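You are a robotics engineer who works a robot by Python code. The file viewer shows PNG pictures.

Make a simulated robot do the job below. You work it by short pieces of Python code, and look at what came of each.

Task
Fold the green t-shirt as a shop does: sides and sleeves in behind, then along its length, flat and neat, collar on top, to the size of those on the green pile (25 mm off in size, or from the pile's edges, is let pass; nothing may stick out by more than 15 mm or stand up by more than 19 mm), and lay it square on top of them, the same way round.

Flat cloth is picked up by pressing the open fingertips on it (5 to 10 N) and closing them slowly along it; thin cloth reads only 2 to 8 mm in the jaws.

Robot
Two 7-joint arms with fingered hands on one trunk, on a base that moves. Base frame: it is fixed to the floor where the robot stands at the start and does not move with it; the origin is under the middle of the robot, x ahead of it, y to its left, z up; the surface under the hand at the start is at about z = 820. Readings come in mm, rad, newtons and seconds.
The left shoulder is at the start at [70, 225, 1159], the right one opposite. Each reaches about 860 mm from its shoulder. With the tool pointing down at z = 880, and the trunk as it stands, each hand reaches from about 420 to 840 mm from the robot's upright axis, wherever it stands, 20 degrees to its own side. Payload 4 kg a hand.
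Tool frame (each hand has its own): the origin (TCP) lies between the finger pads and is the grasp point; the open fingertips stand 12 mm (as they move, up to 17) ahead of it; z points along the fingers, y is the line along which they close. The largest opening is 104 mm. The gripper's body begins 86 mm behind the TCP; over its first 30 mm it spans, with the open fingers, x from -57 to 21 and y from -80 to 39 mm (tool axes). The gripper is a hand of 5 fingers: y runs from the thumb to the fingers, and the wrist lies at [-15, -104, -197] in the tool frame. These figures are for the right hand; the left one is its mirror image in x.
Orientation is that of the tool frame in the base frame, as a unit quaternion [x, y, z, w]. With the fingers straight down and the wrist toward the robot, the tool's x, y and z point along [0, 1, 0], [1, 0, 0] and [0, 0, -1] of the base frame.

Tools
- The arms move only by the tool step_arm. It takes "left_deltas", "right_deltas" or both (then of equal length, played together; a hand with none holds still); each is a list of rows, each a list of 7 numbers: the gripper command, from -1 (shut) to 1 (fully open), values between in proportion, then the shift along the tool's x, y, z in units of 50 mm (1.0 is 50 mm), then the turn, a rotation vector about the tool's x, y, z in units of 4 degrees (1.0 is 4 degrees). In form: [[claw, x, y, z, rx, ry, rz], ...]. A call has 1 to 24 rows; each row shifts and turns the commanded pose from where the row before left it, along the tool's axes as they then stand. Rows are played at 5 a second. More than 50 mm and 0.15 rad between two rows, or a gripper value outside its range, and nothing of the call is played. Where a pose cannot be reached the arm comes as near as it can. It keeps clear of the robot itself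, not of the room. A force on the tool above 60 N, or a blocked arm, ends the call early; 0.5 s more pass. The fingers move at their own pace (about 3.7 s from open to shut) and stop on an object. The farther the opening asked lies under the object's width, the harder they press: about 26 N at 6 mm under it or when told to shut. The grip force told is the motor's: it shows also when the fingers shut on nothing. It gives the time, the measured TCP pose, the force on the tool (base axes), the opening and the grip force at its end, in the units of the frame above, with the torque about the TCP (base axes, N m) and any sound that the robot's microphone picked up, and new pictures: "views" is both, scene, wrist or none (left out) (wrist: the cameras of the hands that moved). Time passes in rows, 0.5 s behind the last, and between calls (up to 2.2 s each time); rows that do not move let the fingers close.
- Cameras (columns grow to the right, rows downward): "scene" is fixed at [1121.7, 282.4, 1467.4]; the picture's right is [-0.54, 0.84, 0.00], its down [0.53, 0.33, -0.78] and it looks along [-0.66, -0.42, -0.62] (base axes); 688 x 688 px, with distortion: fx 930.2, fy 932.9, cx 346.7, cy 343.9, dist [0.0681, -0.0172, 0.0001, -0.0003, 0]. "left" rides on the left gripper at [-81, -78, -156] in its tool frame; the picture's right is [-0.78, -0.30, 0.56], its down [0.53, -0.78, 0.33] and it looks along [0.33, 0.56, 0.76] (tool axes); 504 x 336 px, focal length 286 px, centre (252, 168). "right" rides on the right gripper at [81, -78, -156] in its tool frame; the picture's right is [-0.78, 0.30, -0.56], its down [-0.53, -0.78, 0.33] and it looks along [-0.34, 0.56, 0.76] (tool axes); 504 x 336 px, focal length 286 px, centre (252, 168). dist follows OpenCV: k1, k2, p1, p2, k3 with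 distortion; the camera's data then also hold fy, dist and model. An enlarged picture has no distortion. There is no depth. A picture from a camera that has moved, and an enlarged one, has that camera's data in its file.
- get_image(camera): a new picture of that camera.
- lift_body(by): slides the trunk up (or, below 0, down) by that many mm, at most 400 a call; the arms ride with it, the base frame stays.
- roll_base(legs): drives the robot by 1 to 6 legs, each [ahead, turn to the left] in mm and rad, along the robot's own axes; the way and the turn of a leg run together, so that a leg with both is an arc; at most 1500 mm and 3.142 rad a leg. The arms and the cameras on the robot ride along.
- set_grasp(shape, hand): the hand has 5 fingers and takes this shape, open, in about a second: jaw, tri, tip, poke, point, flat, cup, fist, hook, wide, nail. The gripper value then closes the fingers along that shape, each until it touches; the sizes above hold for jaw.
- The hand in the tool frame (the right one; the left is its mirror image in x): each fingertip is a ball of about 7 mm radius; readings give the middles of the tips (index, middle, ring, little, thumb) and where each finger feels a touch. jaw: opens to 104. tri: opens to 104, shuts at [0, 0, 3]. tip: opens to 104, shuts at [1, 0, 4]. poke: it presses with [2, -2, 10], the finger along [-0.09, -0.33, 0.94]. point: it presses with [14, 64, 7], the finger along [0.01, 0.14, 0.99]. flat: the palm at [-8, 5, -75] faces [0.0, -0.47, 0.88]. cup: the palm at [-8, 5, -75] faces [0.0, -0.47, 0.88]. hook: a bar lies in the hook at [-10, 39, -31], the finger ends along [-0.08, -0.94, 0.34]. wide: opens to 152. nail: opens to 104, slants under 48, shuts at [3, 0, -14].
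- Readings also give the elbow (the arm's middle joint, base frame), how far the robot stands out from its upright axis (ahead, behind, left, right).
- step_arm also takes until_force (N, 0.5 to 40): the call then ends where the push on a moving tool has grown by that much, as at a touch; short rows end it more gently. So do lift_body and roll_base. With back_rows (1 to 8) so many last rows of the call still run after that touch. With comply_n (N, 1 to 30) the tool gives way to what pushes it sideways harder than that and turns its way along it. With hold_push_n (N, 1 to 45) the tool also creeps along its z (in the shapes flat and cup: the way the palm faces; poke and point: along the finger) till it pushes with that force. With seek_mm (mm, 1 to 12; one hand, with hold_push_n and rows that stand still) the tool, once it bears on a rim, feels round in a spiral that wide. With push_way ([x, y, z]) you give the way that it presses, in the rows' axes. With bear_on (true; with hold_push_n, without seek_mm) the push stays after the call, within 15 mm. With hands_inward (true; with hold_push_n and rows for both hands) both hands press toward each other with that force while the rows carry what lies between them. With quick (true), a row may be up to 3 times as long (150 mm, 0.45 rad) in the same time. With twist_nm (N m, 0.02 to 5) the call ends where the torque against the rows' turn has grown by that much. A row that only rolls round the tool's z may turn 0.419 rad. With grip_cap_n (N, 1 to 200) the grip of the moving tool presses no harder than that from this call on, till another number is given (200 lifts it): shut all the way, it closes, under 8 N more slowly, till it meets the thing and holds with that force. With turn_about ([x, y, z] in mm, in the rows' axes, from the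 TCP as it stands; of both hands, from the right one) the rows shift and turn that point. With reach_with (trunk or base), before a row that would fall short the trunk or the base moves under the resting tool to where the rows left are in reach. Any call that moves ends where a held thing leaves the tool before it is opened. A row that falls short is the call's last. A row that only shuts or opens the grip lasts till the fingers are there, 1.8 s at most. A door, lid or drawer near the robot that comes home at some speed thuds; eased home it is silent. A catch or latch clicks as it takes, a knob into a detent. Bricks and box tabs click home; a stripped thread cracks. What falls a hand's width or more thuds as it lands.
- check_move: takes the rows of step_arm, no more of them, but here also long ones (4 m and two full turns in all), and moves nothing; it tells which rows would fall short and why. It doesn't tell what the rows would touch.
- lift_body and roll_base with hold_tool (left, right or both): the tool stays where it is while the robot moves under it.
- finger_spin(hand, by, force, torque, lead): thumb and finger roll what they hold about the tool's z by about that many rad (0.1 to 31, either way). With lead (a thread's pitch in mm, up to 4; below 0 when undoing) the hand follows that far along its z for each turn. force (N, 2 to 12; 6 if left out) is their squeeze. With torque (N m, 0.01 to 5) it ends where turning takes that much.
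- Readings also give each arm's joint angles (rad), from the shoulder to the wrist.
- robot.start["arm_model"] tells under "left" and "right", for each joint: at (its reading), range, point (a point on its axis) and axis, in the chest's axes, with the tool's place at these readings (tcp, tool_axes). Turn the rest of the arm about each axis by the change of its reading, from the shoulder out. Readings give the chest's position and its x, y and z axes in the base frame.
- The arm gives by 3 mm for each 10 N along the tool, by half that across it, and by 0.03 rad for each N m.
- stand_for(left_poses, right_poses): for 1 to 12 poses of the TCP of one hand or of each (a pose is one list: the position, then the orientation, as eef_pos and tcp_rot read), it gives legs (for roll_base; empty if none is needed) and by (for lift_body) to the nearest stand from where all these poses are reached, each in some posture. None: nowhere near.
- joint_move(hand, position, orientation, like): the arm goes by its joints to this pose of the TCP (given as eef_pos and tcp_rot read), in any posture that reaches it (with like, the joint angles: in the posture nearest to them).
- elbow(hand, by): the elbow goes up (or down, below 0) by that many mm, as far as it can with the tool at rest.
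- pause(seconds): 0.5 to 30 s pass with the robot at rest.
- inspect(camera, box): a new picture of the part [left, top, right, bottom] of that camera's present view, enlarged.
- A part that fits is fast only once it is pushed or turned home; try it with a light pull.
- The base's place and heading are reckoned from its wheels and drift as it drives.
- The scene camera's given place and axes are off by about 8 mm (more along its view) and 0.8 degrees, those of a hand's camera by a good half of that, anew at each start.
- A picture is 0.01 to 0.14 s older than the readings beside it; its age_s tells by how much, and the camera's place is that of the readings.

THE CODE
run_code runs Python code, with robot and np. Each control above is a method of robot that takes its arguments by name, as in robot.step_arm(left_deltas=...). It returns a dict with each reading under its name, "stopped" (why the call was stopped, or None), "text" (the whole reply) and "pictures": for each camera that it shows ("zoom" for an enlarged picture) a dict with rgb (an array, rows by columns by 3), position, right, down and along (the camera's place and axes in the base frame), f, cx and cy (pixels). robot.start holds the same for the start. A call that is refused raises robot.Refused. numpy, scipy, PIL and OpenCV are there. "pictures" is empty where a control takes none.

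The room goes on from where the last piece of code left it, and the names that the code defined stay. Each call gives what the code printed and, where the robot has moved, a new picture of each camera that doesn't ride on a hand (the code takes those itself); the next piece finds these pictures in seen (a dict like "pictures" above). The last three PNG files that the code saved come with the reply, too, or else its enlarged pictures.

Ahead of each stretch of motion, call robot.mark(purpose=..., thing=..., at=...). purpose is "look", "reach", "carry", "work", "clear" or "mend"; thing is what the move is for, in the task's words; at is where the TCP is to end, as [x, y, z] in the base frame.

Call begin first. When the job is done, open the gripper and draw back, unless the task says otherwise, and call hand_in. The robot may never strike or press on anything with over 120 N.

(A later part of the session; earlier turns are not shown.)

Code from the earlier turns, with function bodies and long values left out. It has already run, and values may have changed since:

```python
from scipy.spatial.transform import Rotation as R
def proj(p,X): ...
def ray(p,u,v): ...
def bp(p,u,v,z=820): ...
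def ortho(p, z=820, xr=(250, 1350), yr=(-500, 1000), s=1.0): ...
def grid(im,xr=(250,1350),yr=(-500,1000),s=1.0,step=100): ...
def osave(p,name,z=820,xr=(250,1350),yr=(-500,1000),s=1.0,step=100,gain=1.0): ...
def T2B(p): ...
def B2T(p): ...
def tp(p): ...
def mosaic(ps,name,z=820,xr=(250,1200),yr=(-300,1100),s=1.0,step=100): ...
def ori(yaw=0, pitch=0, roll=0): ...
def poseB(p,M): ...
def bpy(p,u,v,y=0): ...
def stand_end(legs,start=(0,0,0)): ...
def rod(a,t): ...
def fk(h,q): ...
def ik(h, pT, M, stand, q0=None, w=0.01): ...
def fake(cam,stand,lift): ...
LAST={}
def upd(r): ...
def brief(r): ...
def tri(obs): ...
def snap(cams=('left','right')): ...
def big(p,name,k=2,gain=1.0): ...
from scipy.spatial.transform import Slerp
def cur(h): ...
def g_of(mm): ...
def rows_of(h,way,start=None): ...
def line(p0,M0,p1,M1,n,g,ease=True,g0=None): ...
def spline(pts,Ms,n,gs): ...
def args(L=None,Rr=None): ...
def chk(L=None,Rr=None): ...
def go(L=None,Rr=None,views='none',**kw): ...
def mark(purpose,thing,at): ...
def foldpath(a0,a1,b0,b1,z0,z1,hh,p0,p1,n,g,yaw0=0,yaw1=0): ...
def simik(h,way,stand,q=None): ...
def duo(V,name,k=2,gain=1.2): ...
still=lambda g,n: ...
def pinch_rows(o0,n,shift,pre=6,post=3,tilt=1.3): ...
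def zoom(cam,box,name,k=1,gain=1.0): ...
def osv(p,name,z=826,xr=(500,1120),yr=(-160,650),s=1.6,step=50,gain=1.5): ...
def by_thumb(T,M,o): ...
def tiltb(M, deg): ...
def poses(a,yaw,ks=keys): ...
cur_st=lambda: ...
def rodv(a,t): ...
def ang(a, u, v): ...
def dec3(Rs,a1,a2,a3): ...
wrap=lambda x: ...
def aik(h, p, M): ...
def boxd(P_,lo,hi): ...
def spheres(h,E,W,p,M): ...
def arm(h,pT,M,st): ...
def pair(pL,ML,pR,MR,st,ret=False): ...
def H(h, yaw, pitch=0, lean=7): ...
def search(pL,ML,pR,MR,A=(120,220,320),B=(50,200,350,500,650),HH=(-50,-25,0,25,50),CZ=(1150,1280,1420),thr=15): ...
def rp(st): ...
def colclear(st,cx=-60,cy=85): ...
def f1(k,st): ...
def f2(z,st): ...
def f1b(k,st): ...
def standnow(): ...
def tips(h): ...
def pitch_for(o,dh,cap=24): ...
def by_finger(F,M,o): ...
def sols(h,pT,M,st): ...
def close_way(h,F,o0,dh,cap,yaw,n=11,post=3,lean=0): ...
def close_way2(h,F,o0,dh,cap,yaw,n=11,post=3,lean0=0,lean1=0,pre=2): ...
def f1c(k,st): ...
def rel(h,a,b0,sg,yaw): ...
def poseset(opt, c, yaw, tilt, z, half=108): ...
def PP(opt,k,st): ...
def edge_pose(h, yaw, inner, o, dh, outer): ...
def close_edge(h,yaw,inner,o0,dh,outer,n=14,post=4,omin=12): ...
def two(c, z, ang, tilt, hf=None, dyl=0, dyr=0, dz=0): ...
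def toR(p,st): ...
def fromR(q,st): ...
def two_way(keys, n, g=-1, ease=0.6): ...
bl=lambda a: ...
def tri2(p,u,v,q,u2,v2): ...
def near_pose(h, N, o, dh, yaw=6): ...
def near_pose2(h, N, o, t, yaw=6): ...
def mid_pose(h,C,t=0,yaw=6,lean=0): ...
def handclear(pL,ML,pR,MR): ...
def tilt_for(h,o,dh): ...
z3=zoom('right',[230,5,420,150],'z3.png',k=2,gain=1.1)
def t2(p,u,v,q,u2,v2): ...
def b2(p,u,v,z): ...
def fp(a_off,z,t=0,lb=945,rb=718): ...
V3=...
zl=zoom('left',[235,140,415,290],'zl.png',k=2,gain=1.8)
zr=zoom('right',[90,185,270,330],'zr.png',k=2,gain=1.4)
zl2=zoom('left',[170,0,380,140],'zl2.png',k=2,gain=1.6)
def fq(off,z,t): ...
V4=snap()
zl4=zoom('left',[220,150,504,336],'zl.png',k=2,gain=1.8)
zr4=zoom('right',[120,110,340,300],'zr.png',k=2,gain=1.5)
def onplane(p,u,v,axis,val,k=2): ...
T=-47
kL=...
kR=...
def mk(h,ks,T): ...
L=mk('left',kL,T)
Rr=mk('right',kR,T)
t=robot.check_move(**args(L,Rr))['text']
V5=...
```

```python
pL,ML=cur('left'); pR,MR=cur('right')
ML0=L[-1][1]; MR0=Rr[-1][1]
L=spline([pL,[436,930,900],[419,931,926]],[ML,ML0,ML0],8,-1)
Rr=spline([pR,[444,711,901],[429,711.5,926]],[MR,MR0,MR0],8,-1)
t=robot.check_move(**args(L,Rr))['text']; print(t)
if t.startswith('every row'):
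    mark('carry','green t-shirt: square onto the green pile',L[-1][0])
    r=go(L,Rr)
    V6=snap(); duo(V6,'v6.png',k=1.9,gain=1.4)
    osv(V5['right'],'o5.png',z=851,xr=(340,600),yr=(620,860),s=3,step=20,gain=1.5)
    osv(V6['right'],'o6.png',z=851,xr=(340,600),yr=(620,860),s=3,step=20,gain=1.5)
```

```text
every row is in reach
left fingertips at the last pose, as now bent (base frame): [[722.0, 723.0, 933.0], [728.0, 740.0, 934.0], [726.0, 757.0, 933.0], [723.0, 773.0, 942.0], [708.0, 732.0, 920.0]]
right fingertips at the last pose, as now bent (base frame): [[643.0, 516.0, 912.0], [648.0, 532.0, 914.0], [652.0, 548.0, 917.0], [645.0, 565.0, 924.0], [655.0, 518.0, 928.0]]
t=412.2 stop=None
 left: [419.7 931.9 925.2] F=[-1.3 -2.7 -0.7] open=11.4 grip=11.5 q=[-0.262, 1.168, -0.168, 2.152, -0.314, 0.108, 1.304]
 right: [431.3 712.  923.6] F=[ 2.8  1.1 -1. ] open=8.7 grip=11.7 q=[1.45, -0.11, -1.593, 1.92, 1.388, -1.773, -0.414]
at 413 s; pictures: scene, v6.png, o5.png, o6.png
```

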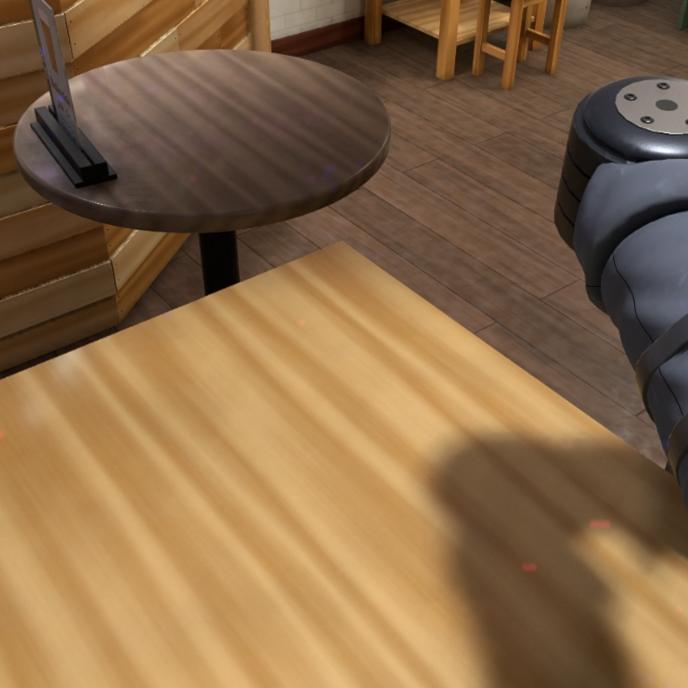

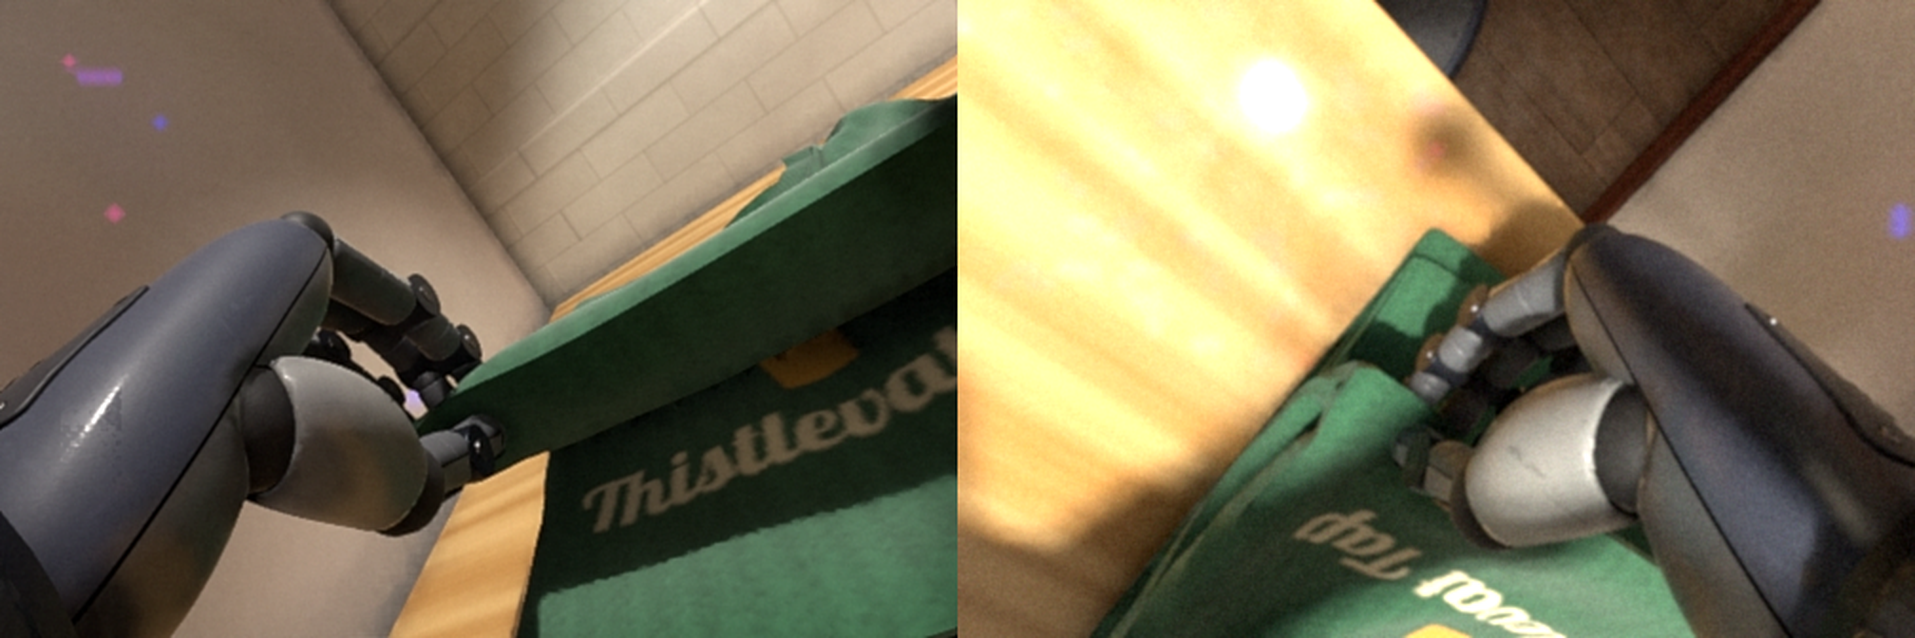

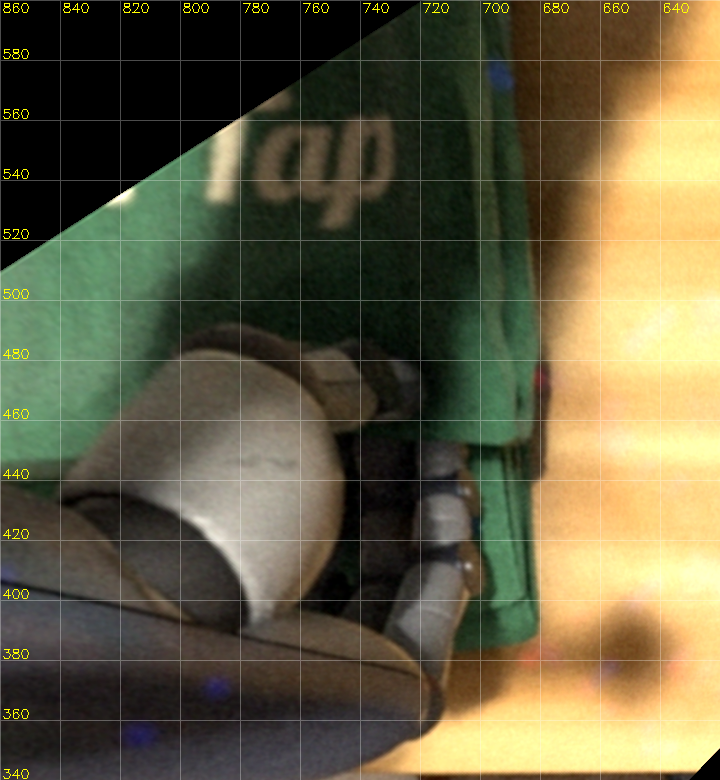

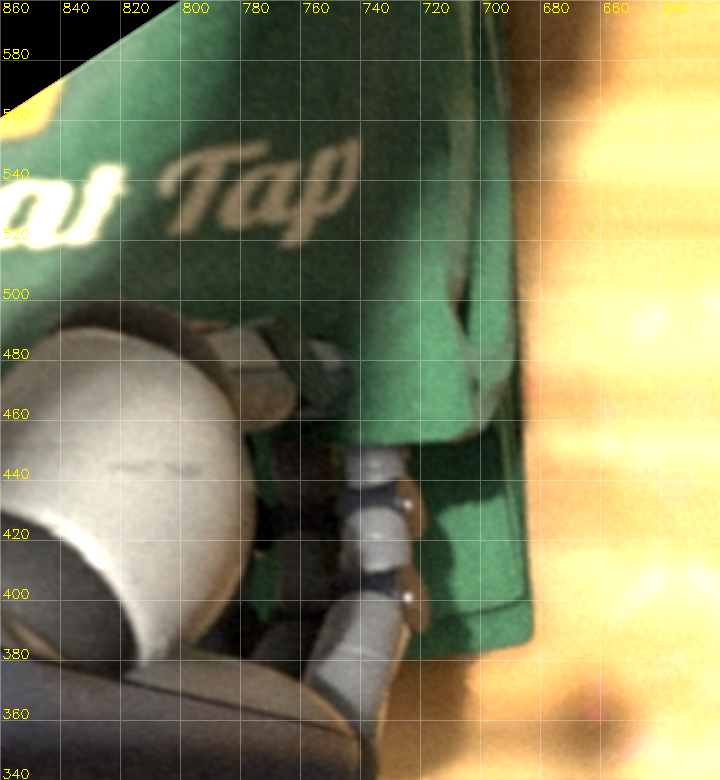

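```python
pL,ML=cur('left'); pR,MR=cur('right')
L=spline([pL,[405,932,923],[397,932.5,901],[393,932.5,879]],[ML,ML0,ML0,ML0],10,-1)
Rr=spline([pR,[419,713,922],[411.5,713.5,901],[407.5,713.5,880]],[MR,MR0,MR0,MR0],10,-1)
t=robot.check_move(**args(L,Rr))['text']; print(t)
if t.startswith('every row'):
    mark('carry','green t-shirt: square onto the green pile',L[-1][0])
    r=go(L,Rr)
    V7=snap(); duo(V7,'v7.png',k=1.9,gain=1.4)
    print(tips('left')); print(tips('right'))
    osv(V7['right'],'o6.png',z=851,xr=(340,600),yr=(620,860),s=3,step=20,gain=1.5)
    zl7=zoom('left',[190,0,504,336],'zl.png',k=2,gain=1.6)
```

```text
every row is in reach
left fingertips at the last pose, as now bent (base frame): [[697.0, 733.0, 885.0], [701.0, 750.0, 887.0], [700.0, 767.0, 885.0], [696.0, 784.0, 895.0], [684.0, 742.0, 874.0]]
right fingertips at the last pose, as now bent (base frame): [[621.0, 526.0, 869.0], [625.0, 543.0, 870.0], [630.0, 558.0, 874.0], [624.0, 575.0, 882.0], [633.0, 528.0, 885.0]]
t=415.0 stop=None
 left: [393.3 932.2 879.3] F=[-0.6 -1.1  1.5] open=11.3 grip=11.8 q=[-0.408, 1.052, -0.079, 2.065, -0.347, 0.244, 1.203]
 right: [408.  713.7 879.7] F=[2.6 1.3 0.1] open=8.7 grip=12.0 q=[1.347, -0.166, -1.672, 1.866, 1.276, -1.737, -0.394]
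[[405.8 927.6 884.9]
 [403.5 944.4 886.8]
 [395.7 960.9 885.3]
 [386.4 974.7 894.6]
 [389.1 930.6 873.6]]
[[404.7 707.6 868.5]
 [401.8 724.  870.4]
 [401.6 739.7 873.4]
 [390.2 753.9 882.3]
 [415.1 713.  885.5]]
at 415 s; pictures: scene, v7.png, o6.png, zl.png
```

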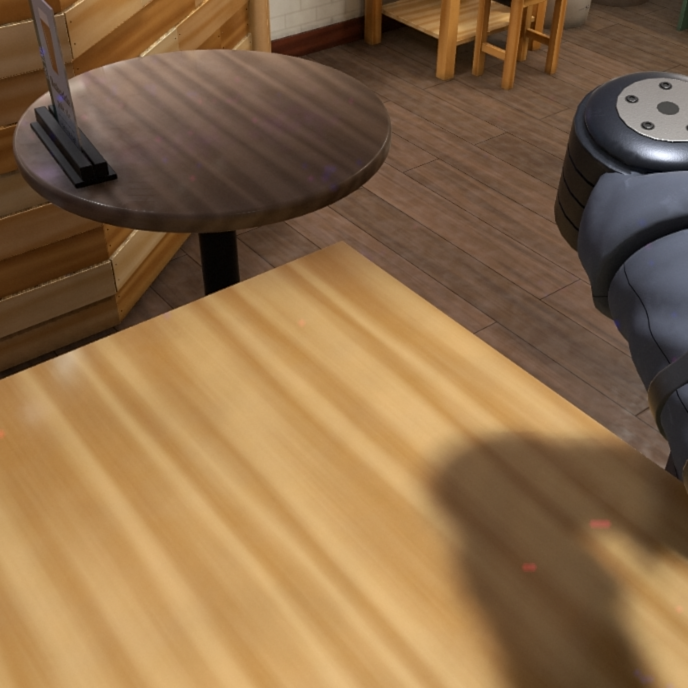

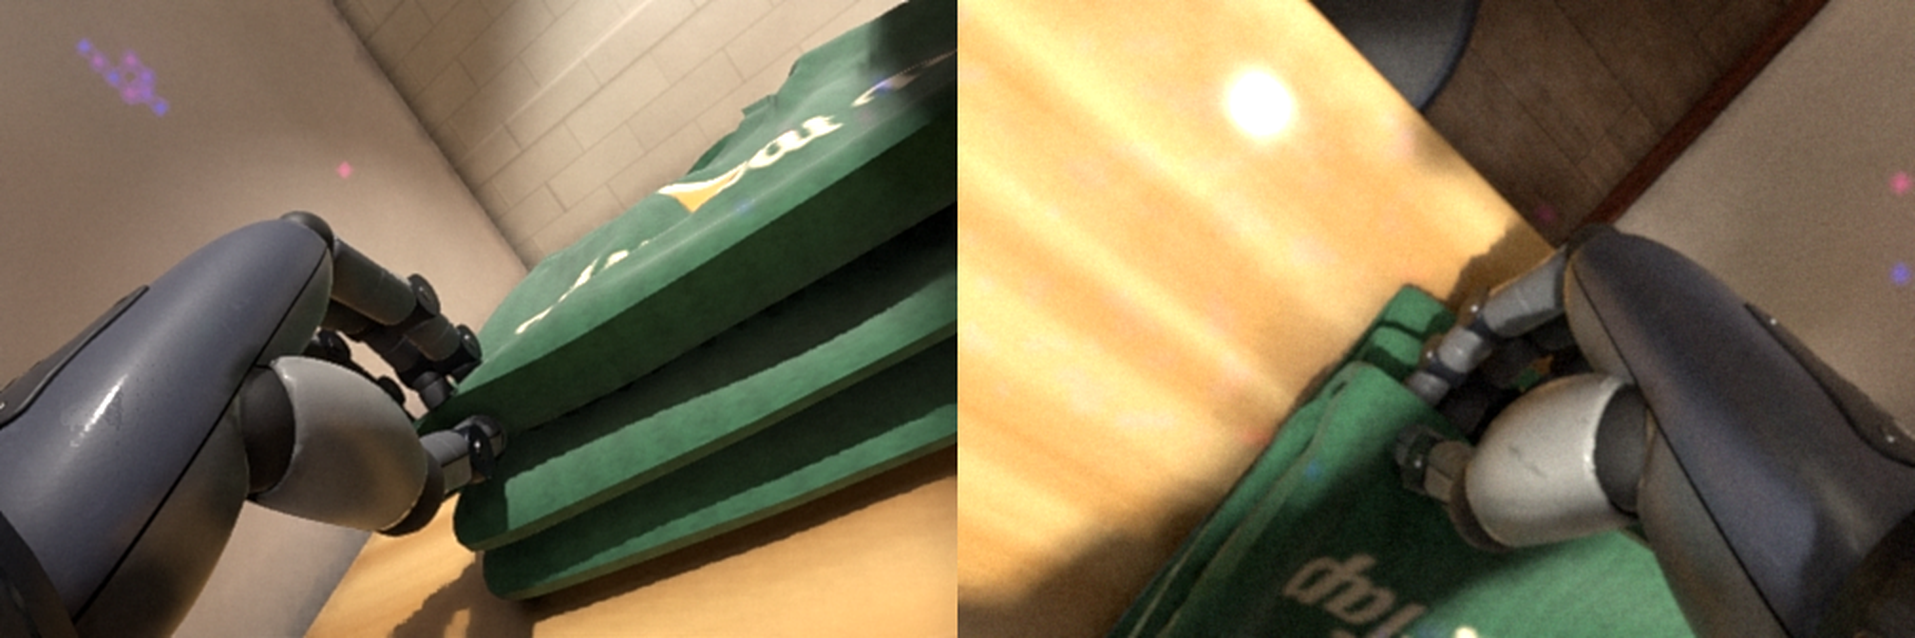

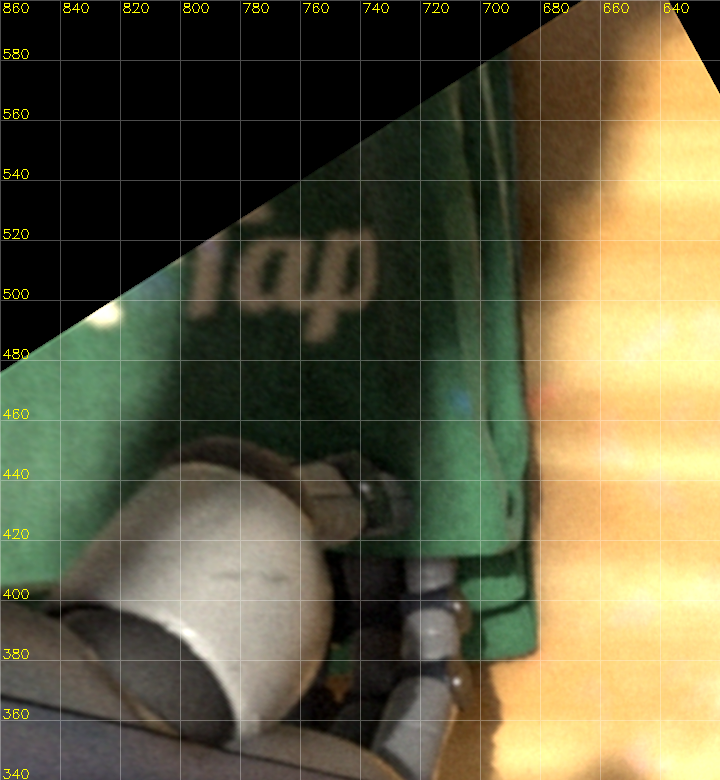

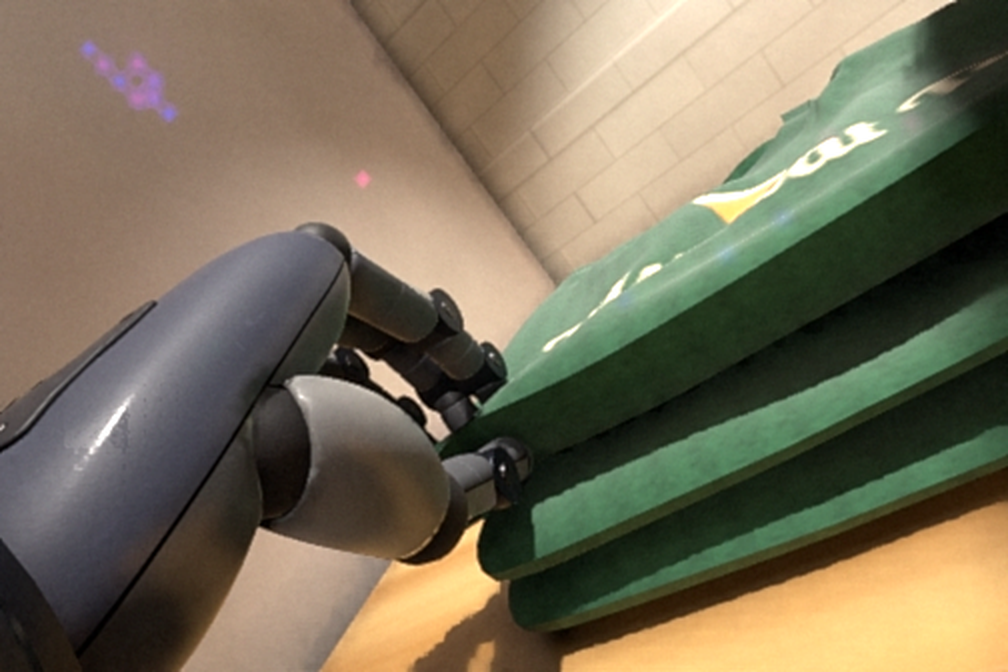

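```python
print('crease L',[onplane(zl7,*uv,1,b) for uv,b in [((440,447),950),((440,447),955)]])
for z in (878,884): print(z,'p before',np.round(B2T(bp(V4['right'],(1335-958)/1.9,563/1.9,z)),0),'now',np.round(B2T(bp(V7['right'],(1352-958)/1.9,560/1.9,z)),0))
kL=[(384,931.3,867,15),(380.5,931,866,20),(377,930.5,866,25),(373.5,930,866,30),(370,930,866.5,35),(366,929.5,868,40),(361,929,872,44),(355,928.5,879,44),(349,928,889,44)]
kR=[(399,712.8,866.5,14),(395,712.3,866,19),(391,712,866,24),(387,711.5,866,29),(383,711,866.5,34),(379,710.6,868,39),(374,710,872,44),(369,709.5,879,44),(364,709,889,44)]
L=mk('left',kL,T); Rr=mk('right',kR,T)
print(np.round(L[0][0],1),np.round(Rr[0][0],1))
t=robot.check_move(**args(L,Rr))['text']; print(t)
if t.startswith('every row'):
    mark('clear','green t-shirt: let the fold go',L[-1][0])
    r=go(L,Rr)
    V8=snap(); duo(V8,'v8.png',k=1.9,gain=1.4)
    zl8=zoom('left',[230,0,504,300],'zl.png',k=2,gain=1.6)
    zr8=zoom('right',[90,110,340,336],'zr.png',k=2,gain=1.5)
```

```text
crease L [array([386.9, 950. , 892.5]), array([393.4, 955. , 890.8])]
878 p before [514. 737. 878.] now [473. 732. 878.]
884 p before [510. 734. 884.] now [469. 728. 884.]
[392.4 932.2 880.3] [406.2 713.6 879.3]
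every row is in reach
left fingertips at the last pose, as now bent (base frame): [[672.0, 740.0, 919.0], [676.0, 756.0, 920.0], [675.0, 774.0, 919.0], [671.0, 790.0, 929.0], [658.0, 748.0, 907.0]]
right fingertips at the last pose, as now bent (base frame): [[596.0, 532.0, 902.0], [600.0, 548.0, 903.0], [604.0, 564.0, 907.0], [598.0, 581.0, 915.0], [607.0, 534.0, 918.0]]
t=417.7 stop=None
 left: [366.8 930.1 912.8] F=[ 0.3 -0.8 -0.9] open=45.8 grip=0.0 q=[-0.641, 1.112, 0.178, 2.155, -0.293, 0.264, 1.229]
 right: [381.4 710.4 912.7] F=[ 2.4  1.4 -1.7] open=42.0 grip=0.1 q=[1.381, -0.244, -1.606, 1.864, 1.339, -1.799, -0.344]
at 418 s; pictures: scene, v8.png, zl.png, zr.png
```

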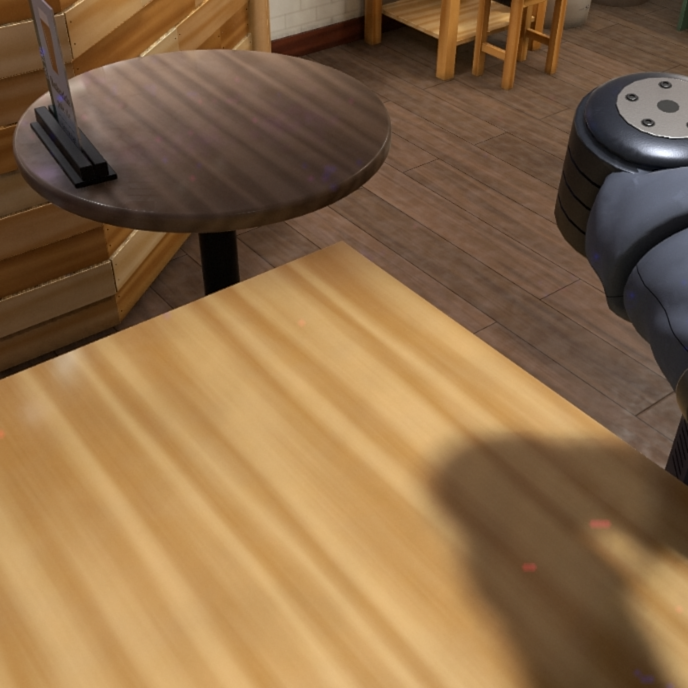

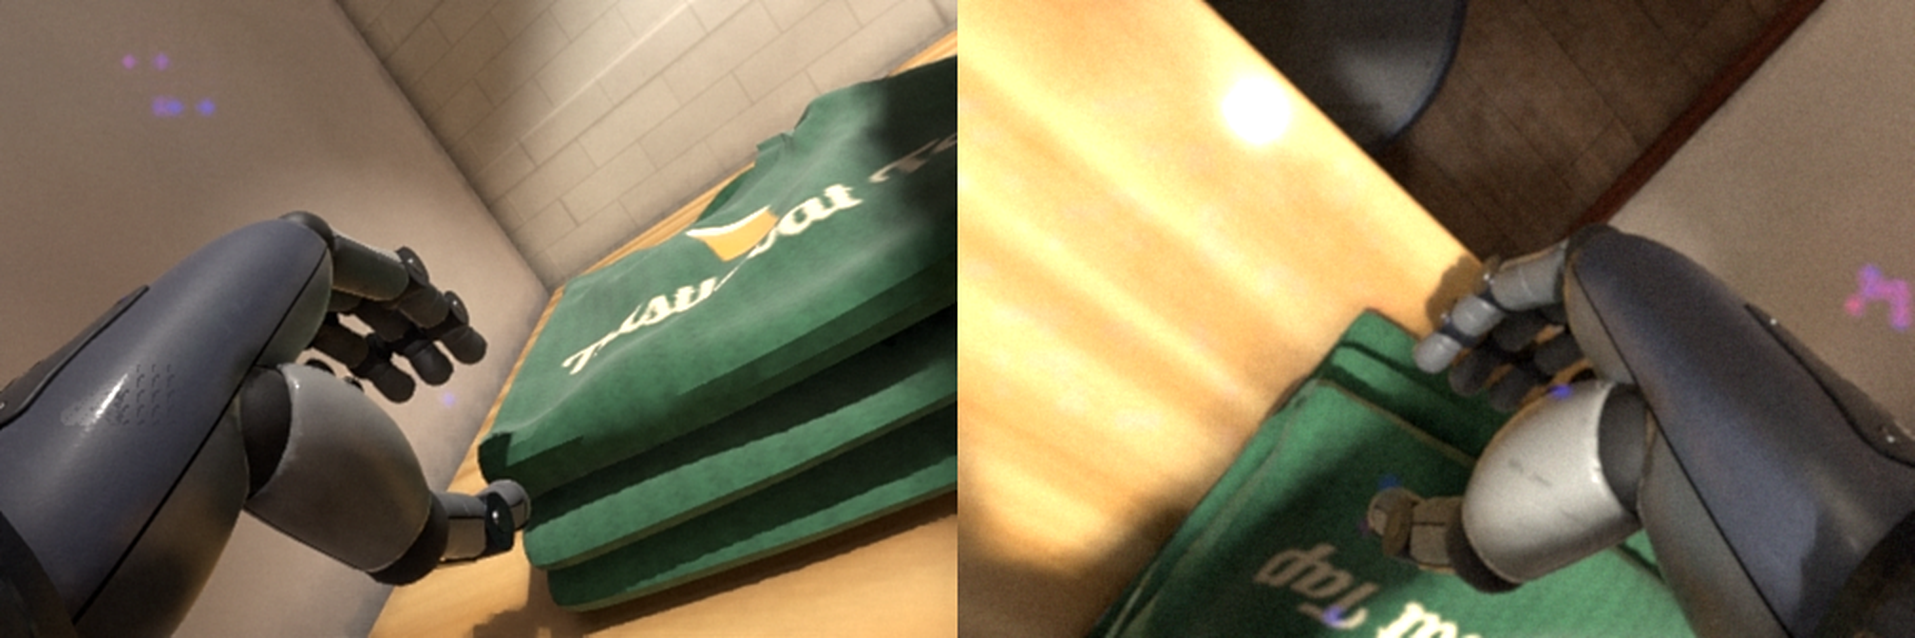

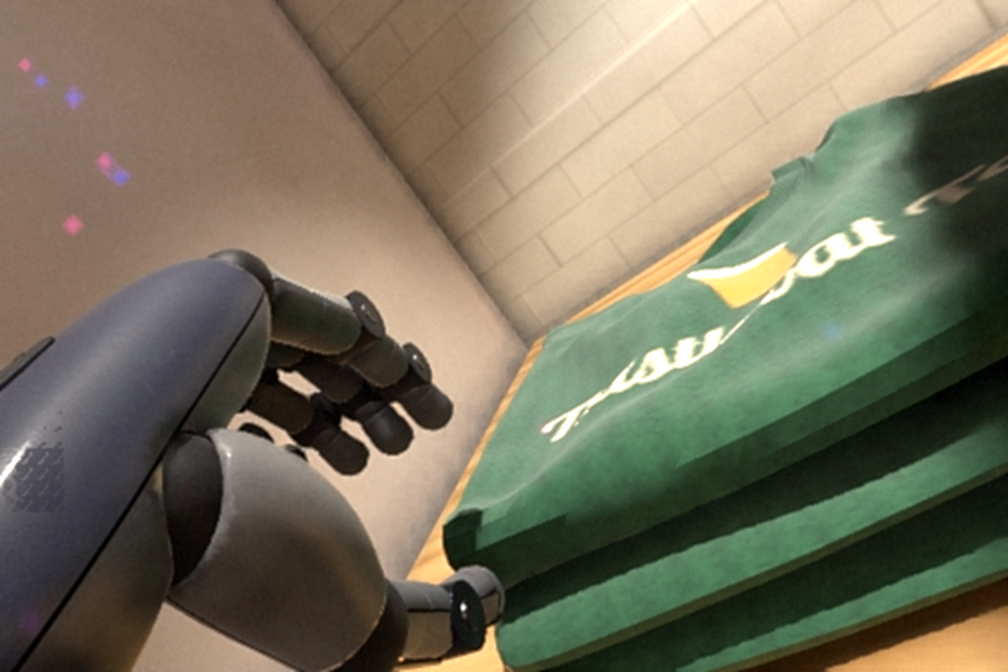

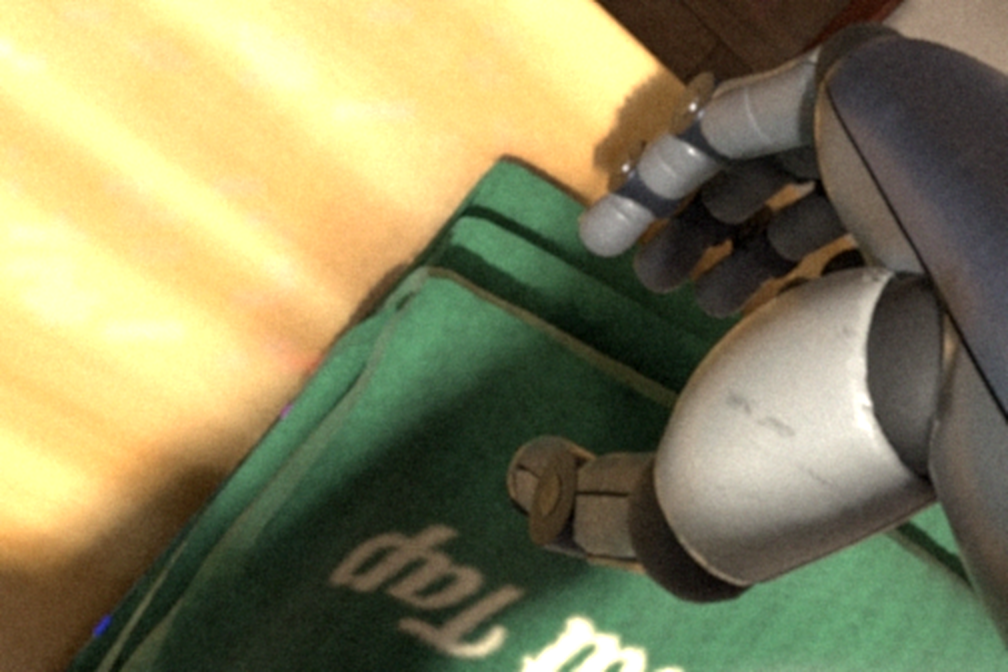

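```python
print(B2T(V8['left']['position']),B2T(V8['right']['position']))
for uv in [(465,508),(443,523),(448,560)]:
    print(uv,[onplane(zl8,*uv,1,b) for b in (948,955)])
for z in (870,875,880): print(z,'crease',[onplane(zl8,*uv,2,z) for uv in [(470,560),(700,470),(1000,315)]])
print('pile edge z=850',[onplane(zl8,*uv,2,850) for uv in [(540,668),(760,570),(1000,455)]])
print('shadow z=852',[onplane(zl8,*uv,2,852) for uv in [(510,622),(760,515),(1000,405)]])
for z in (872,878,884): print(z,'R fold',[onplane(zr8,*uv,2,z) for uv in [(425,268),(670,395),(960,575)]])
print('R pile',[onplane(zr8,*uv,2,851) for uv in [(458,215),(640,303)]], onplane(zr8,503,155,2,835))
print('cup',tri([(zl8,735/2,308/2),(V7['left'],695/1.9,210/1.9)]))
print('l of val', t2(zl8,855,255,zr8,570,620))
zl8b=zoom('left',[340,10,504,130],'zlb.png',k=2,gain=1.6)
```

```text
[209.89 832.6  963.6 ] [ 330.14  622.98 1076.2 ]
(465, 508) [array([399.9, 948. , 896.4]), array([411.4, 955. , 892.3])]
(443, 523) [array([383. , 948. , 901.4]), array([393.5, 955. , 897.7])]
(448, 560) [array([372.4, 948. , 893.7]), array([382.3, 955. , 889.5])]
870 crease [array([417.9, 971.9, 870. ]), array([402. , 873.2, 870. ]), array([407.9, 787.1, 870. ])]
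875 crease [array([406.7, 964.4, 875. ]), array([391.7, 871. , 875. ]), array([397.3, 789.5, 875. ])]
880 crease [array([395.6, 957. , 880. ]), array([381.5, 868.8, 880. ]), array([386.7, 792. , 880. ])]
pile edge z=850 [array([367.8, 942.6, 850. ]), array([373.6, 869.7, 850. ]), array([381.4, 807.7, 850. ])]
shadow z=852 [array([395.2, 959.5, 852. ]), array([395.3, 865. , 852. ]), array([398.5, 799.3, 852. ])]
872 R fold [array([412.8, 681.3, 872. ]), array([399.7, 761.2, 872. ]), array([387.7, 895.1, 872. ])]
878 R fold [array([410.4, 679.6, 878. ]), array([397.7, 757.2, 878. ]), array([386.1, 887.1, 878. ])]
884 R fold [array([407.9, 677.9, 884. ]), array([395.7, 753.1, 884. ]), array([384.4, 879.1, 884. ])]
R pile [array([402.8, 683.6, 851. ]), array([389.5, 744.2, 851. ])] [384.8 685.4 835. ]
cup (array([484.9, 841.6, 886. ]), [0.1, 0.1])
l of val (array([477.7, 795.2, 879. ]), [4.3, 4.3])
at 418 s; pictures: zlb.png
```

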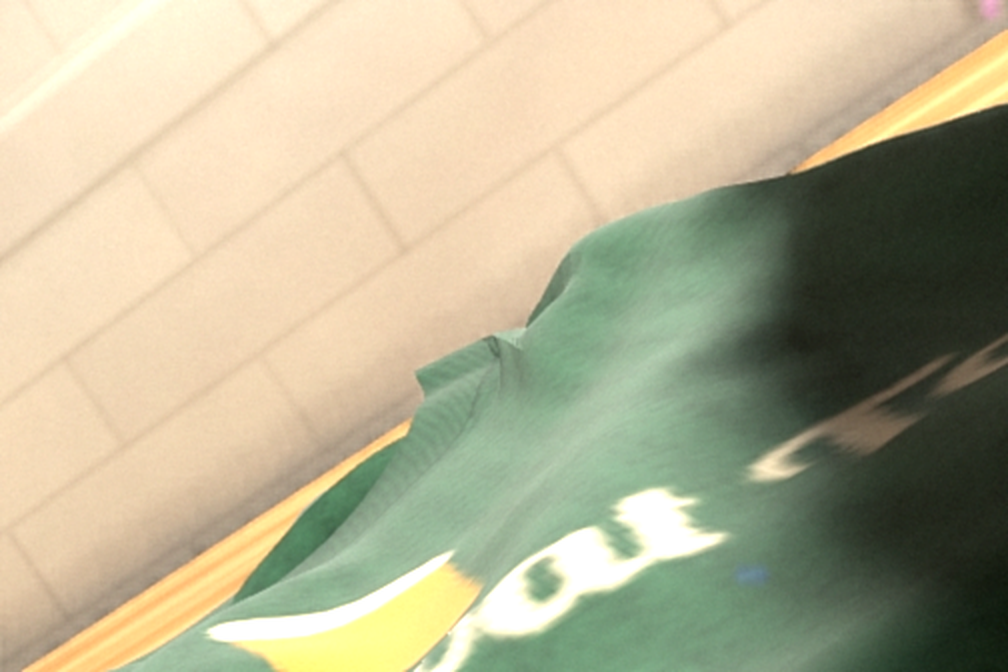

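```python
print('far bump',[onplane(zl8b,600,225,0,a) for a in (660,700,730)],'tip',[onplane(zl8b,417,372,0,a) for a in (720,750)],[onplane(zl8b,495,336,0,a) for a in (700,730)])
pL,ML=cur('left'); pR,MR=cur('right')
pl,Ml=mid_pose('left',[397,925,912],-8,lean=5); pr,Mr=mid_pose('right',[424,708,912],-8,lean=5)
def halfM(A,B,s=0.5): return Slerp([0,1],R.from_matrix([A,B]))(s).as_matrix()
L=spline([pL,(pL+pl)/2+np.array([0,0,14]),pl],[ML,halfM(ML,Ml),Ml],10,[g_of(44),g_of(20),g_of(3)])
Rr=spline([pR,(pR+pr)/2+np.array([0,0,14]),pr],[MR,halfM(MR,Mr),Mr],10,[g_of(42),g_of(20),g_of(3)])
t=robot.check_move(**args(L,Rr))['text']; print(t)
if t.startswith('every row'):
    mark('reach','green t-shirt: press the fold flat',pl)
    r=go(L,Rr)
    V9=snap(); duo(V9,'v9.png',k=1.9,gain=1.3)
    print(tips('left')); print(tips('right'))
    osv(V9['left'],'ol.png',z=880,xr=(320,820),yr=(640,1040),s=2.0,step=20,gain=1.3)
    osv(V9['right'],'or.png',z=878,xr=(320,560),yr=(640,1040),s=2.5,step=20,gain=1.4)
```

```text
far bump [array([660. , 740.8, 904.3]), array([700. , 732.6, 899. ]), array([730. , 726.5, 895. ])] tip [array([720. , 781.2, 890.6]), array([750. , 778.2, 886.3])] [array([700. , 764.1, 890.1]), array([730. , 760. , 885.6])]
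every row is in reach
left fingertips at the last pose, as now bent (base frame): [[716.0, 720.0, 916.0], [720.0, 737.0, 915.0], [724.0, 754.0, 916.0], [728.0, 769.0, 928.0], [660.0, 741.0, 908.0]]
right fingertips at the last pose, as now bent (base frame): [[611.0, 521.0, 908.0], [616.0, 537.0, 906.0], [619.0, 554.0, 909.0], [620.0, 571.0, 919.0], [670.0, 513.0, 916.0]]
t=423.1 stop=None
 left: [396.3 925.6 915.4] F=[-1.2  1.  -0.5] open=7.2 grip=6.6 q=[0.192, 0.492, 0.138, 2.187, -2.103, 1.637, 2.887]
 right: [423.7 707.6 915.2] F=[ 1.  -0.9  0.5] open=6.1 grip=8.0 q=[1.244, 0.199, -1.379, 1.861, 1.712, -1.478, -0.773]
[[404.8 921.  914.2]
 [405.9 938.  912.9]
 [402.2 954.6 913.2]
 [401.9 969.8 925.2]
 [388.2 924.4 912.1]]
[[418.1 700.8 912. ]
 [413.4 717.  910.7]
 [412.3 732.9 911.1]
 [406.7 749.5 921.6]
 [429.7 708.  914.9]]
at 423 s; pictures: scene, v9.png, ol.png, or.png
```

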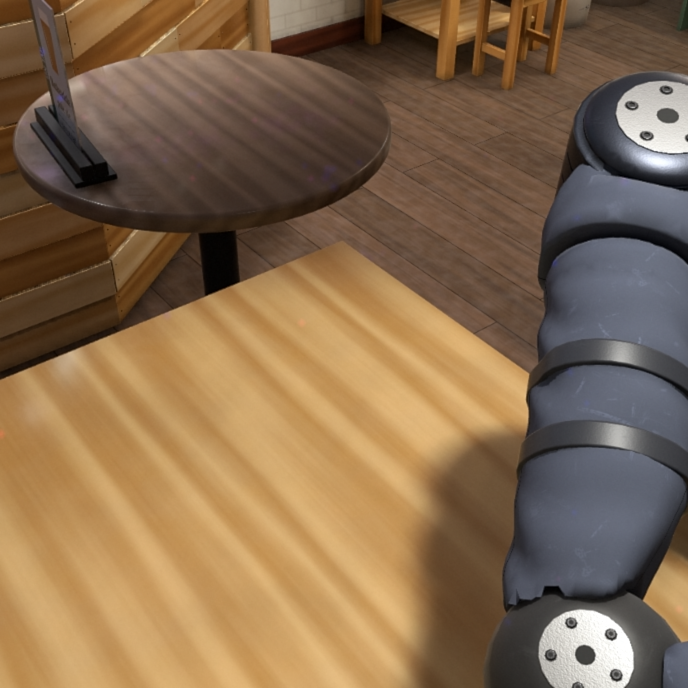

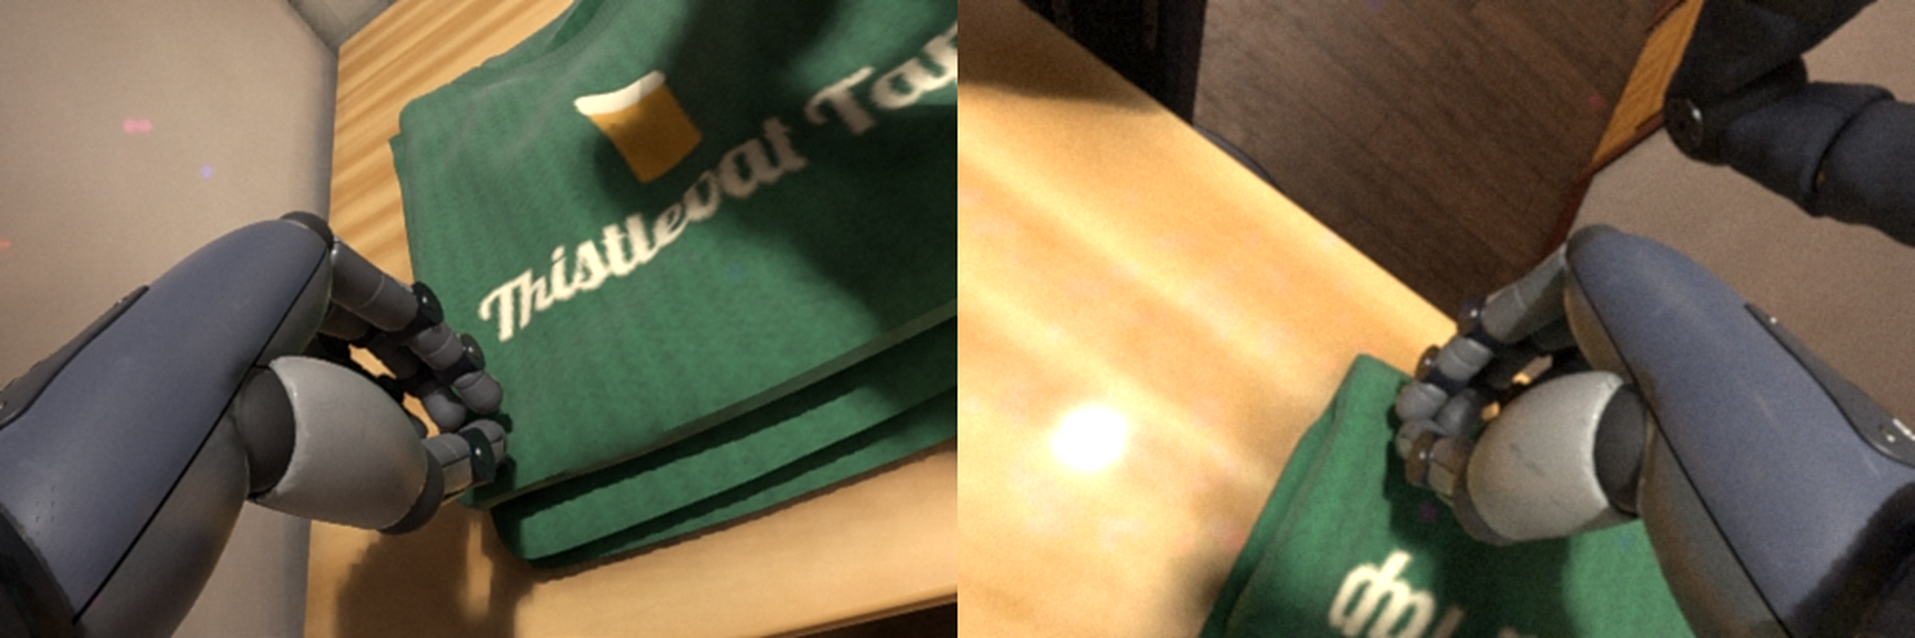

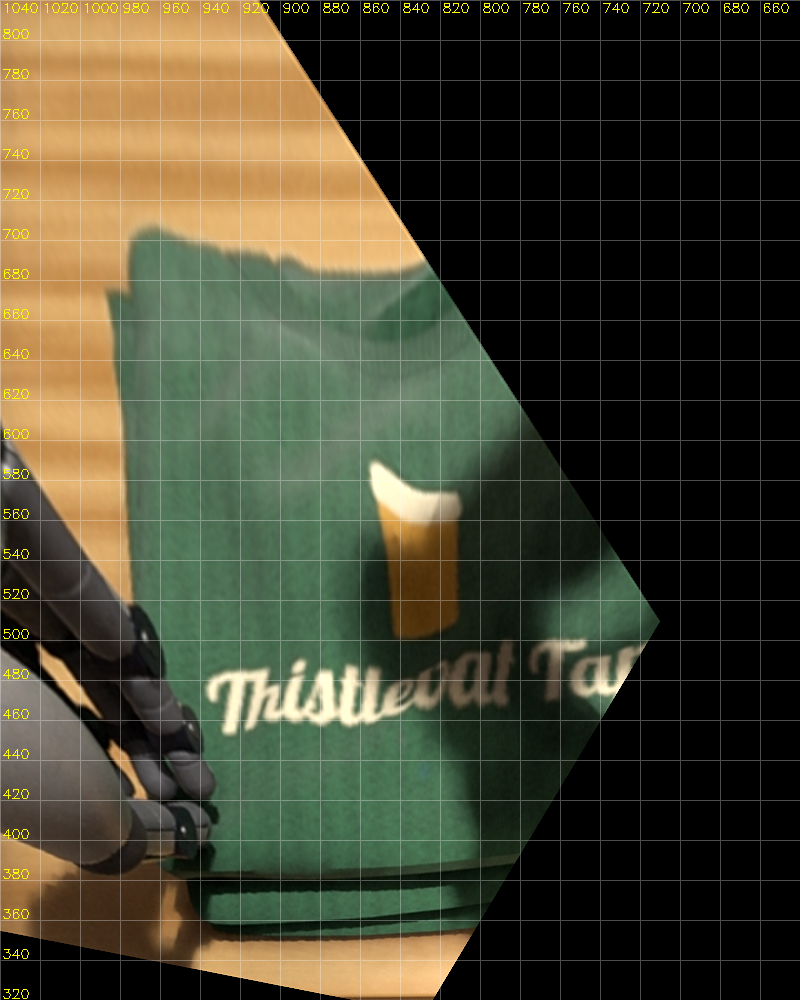

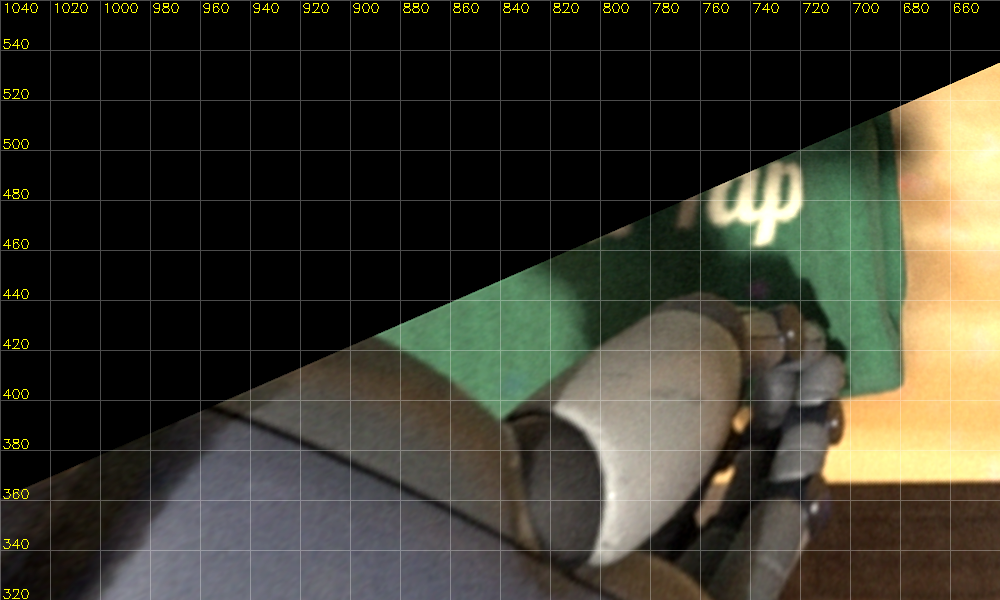

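```python
pL,ML=cur('left'); pR,MR=cur('right')
_,Ml=mid_pose('left',[0,0,0],-3,lean=5); _,Mr=mid_pose('right',[0,0,0],-3,lean=4)
g3=g_of(3)
L=line(pL,ML,[398,926,873.5],Ml,6,g3); Rr=line(pR,MR,[424,706,873.5],Mr,6,g3)
L+=[L[-1]]*3; Rr+=[Rr[-1]]*3
t=robot.check_move(**args(L,Rr))['text']; print(t)
if t.startswith('every row'):
    mark('work','green t-shirt: press the fold flat',L[-1][0])
    r=go(L,Rr)
    V10=snap(); duo(V10,'v10.png',k=1.9,gain=1.3)
    print(tips('left')); print(tips('right'))
    print([l for l in r['text'].split('\n') if 'mean' in l or 'touch' in l or 'allow' in l])
```

```text
every row is in reach
left fingertips at the last pose, as now bent (base frame): [[697.0, 725.0, 872.0], [703.0, 741.0, 870.0], [706.0, 758.0, 871.0], [713.0, 773.0, 882.0], [683.0, 735.0, 871.0]]
right fingertips at the last pose, as now bent (base frame): [[632.0, 514.0, 871.0], [633.0, 532.0, 869.0], [638.0, 547.0, 871.0], [638.0, 564.0, 882.0], [646.0, 517.0, 873.0]]
t=425.4 stop=None
 left: [398.9 925.2 878.5] F=[ 2.7  3.6 10.4] open=0.8 grip=0.5 q=[0.173, 0.49, 0.061, 2.129, -2.178, 1.614, 2.854]
 right: [423.1 706.6 878.2] F=[ 3.1  1.8 14.7] open=4.0 grip=0.1 q=[1.155, 0.25, -1.405, 1.836, 1.698, -1.395, -0.902]
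[[405.8 919.7 875.6]
 [403.5 936.5 874.7]
 [398.4 952.6 876.4]
 [397.4 968.7 887.7]
 [395.7 925.3 876.2]]
[[416.1 699.3 874.1]
 [414.1 716.3 873.7]
 [411.5 733.  874.8]
 [406.5 748.2 887. ]
 [432.  707.5 875.5]]
['left_mean force: [3.56, 2.69, 10.27]', 'right_mean force: [3.09, 0.49, 13.88]', "left joints allow a turn about the tool's z of: [6.283, -0.524]", "right joints allow a turn about the tool's z of: [2.094, -2.443]"]
at 426 s; pictures: scene, v10.png
```

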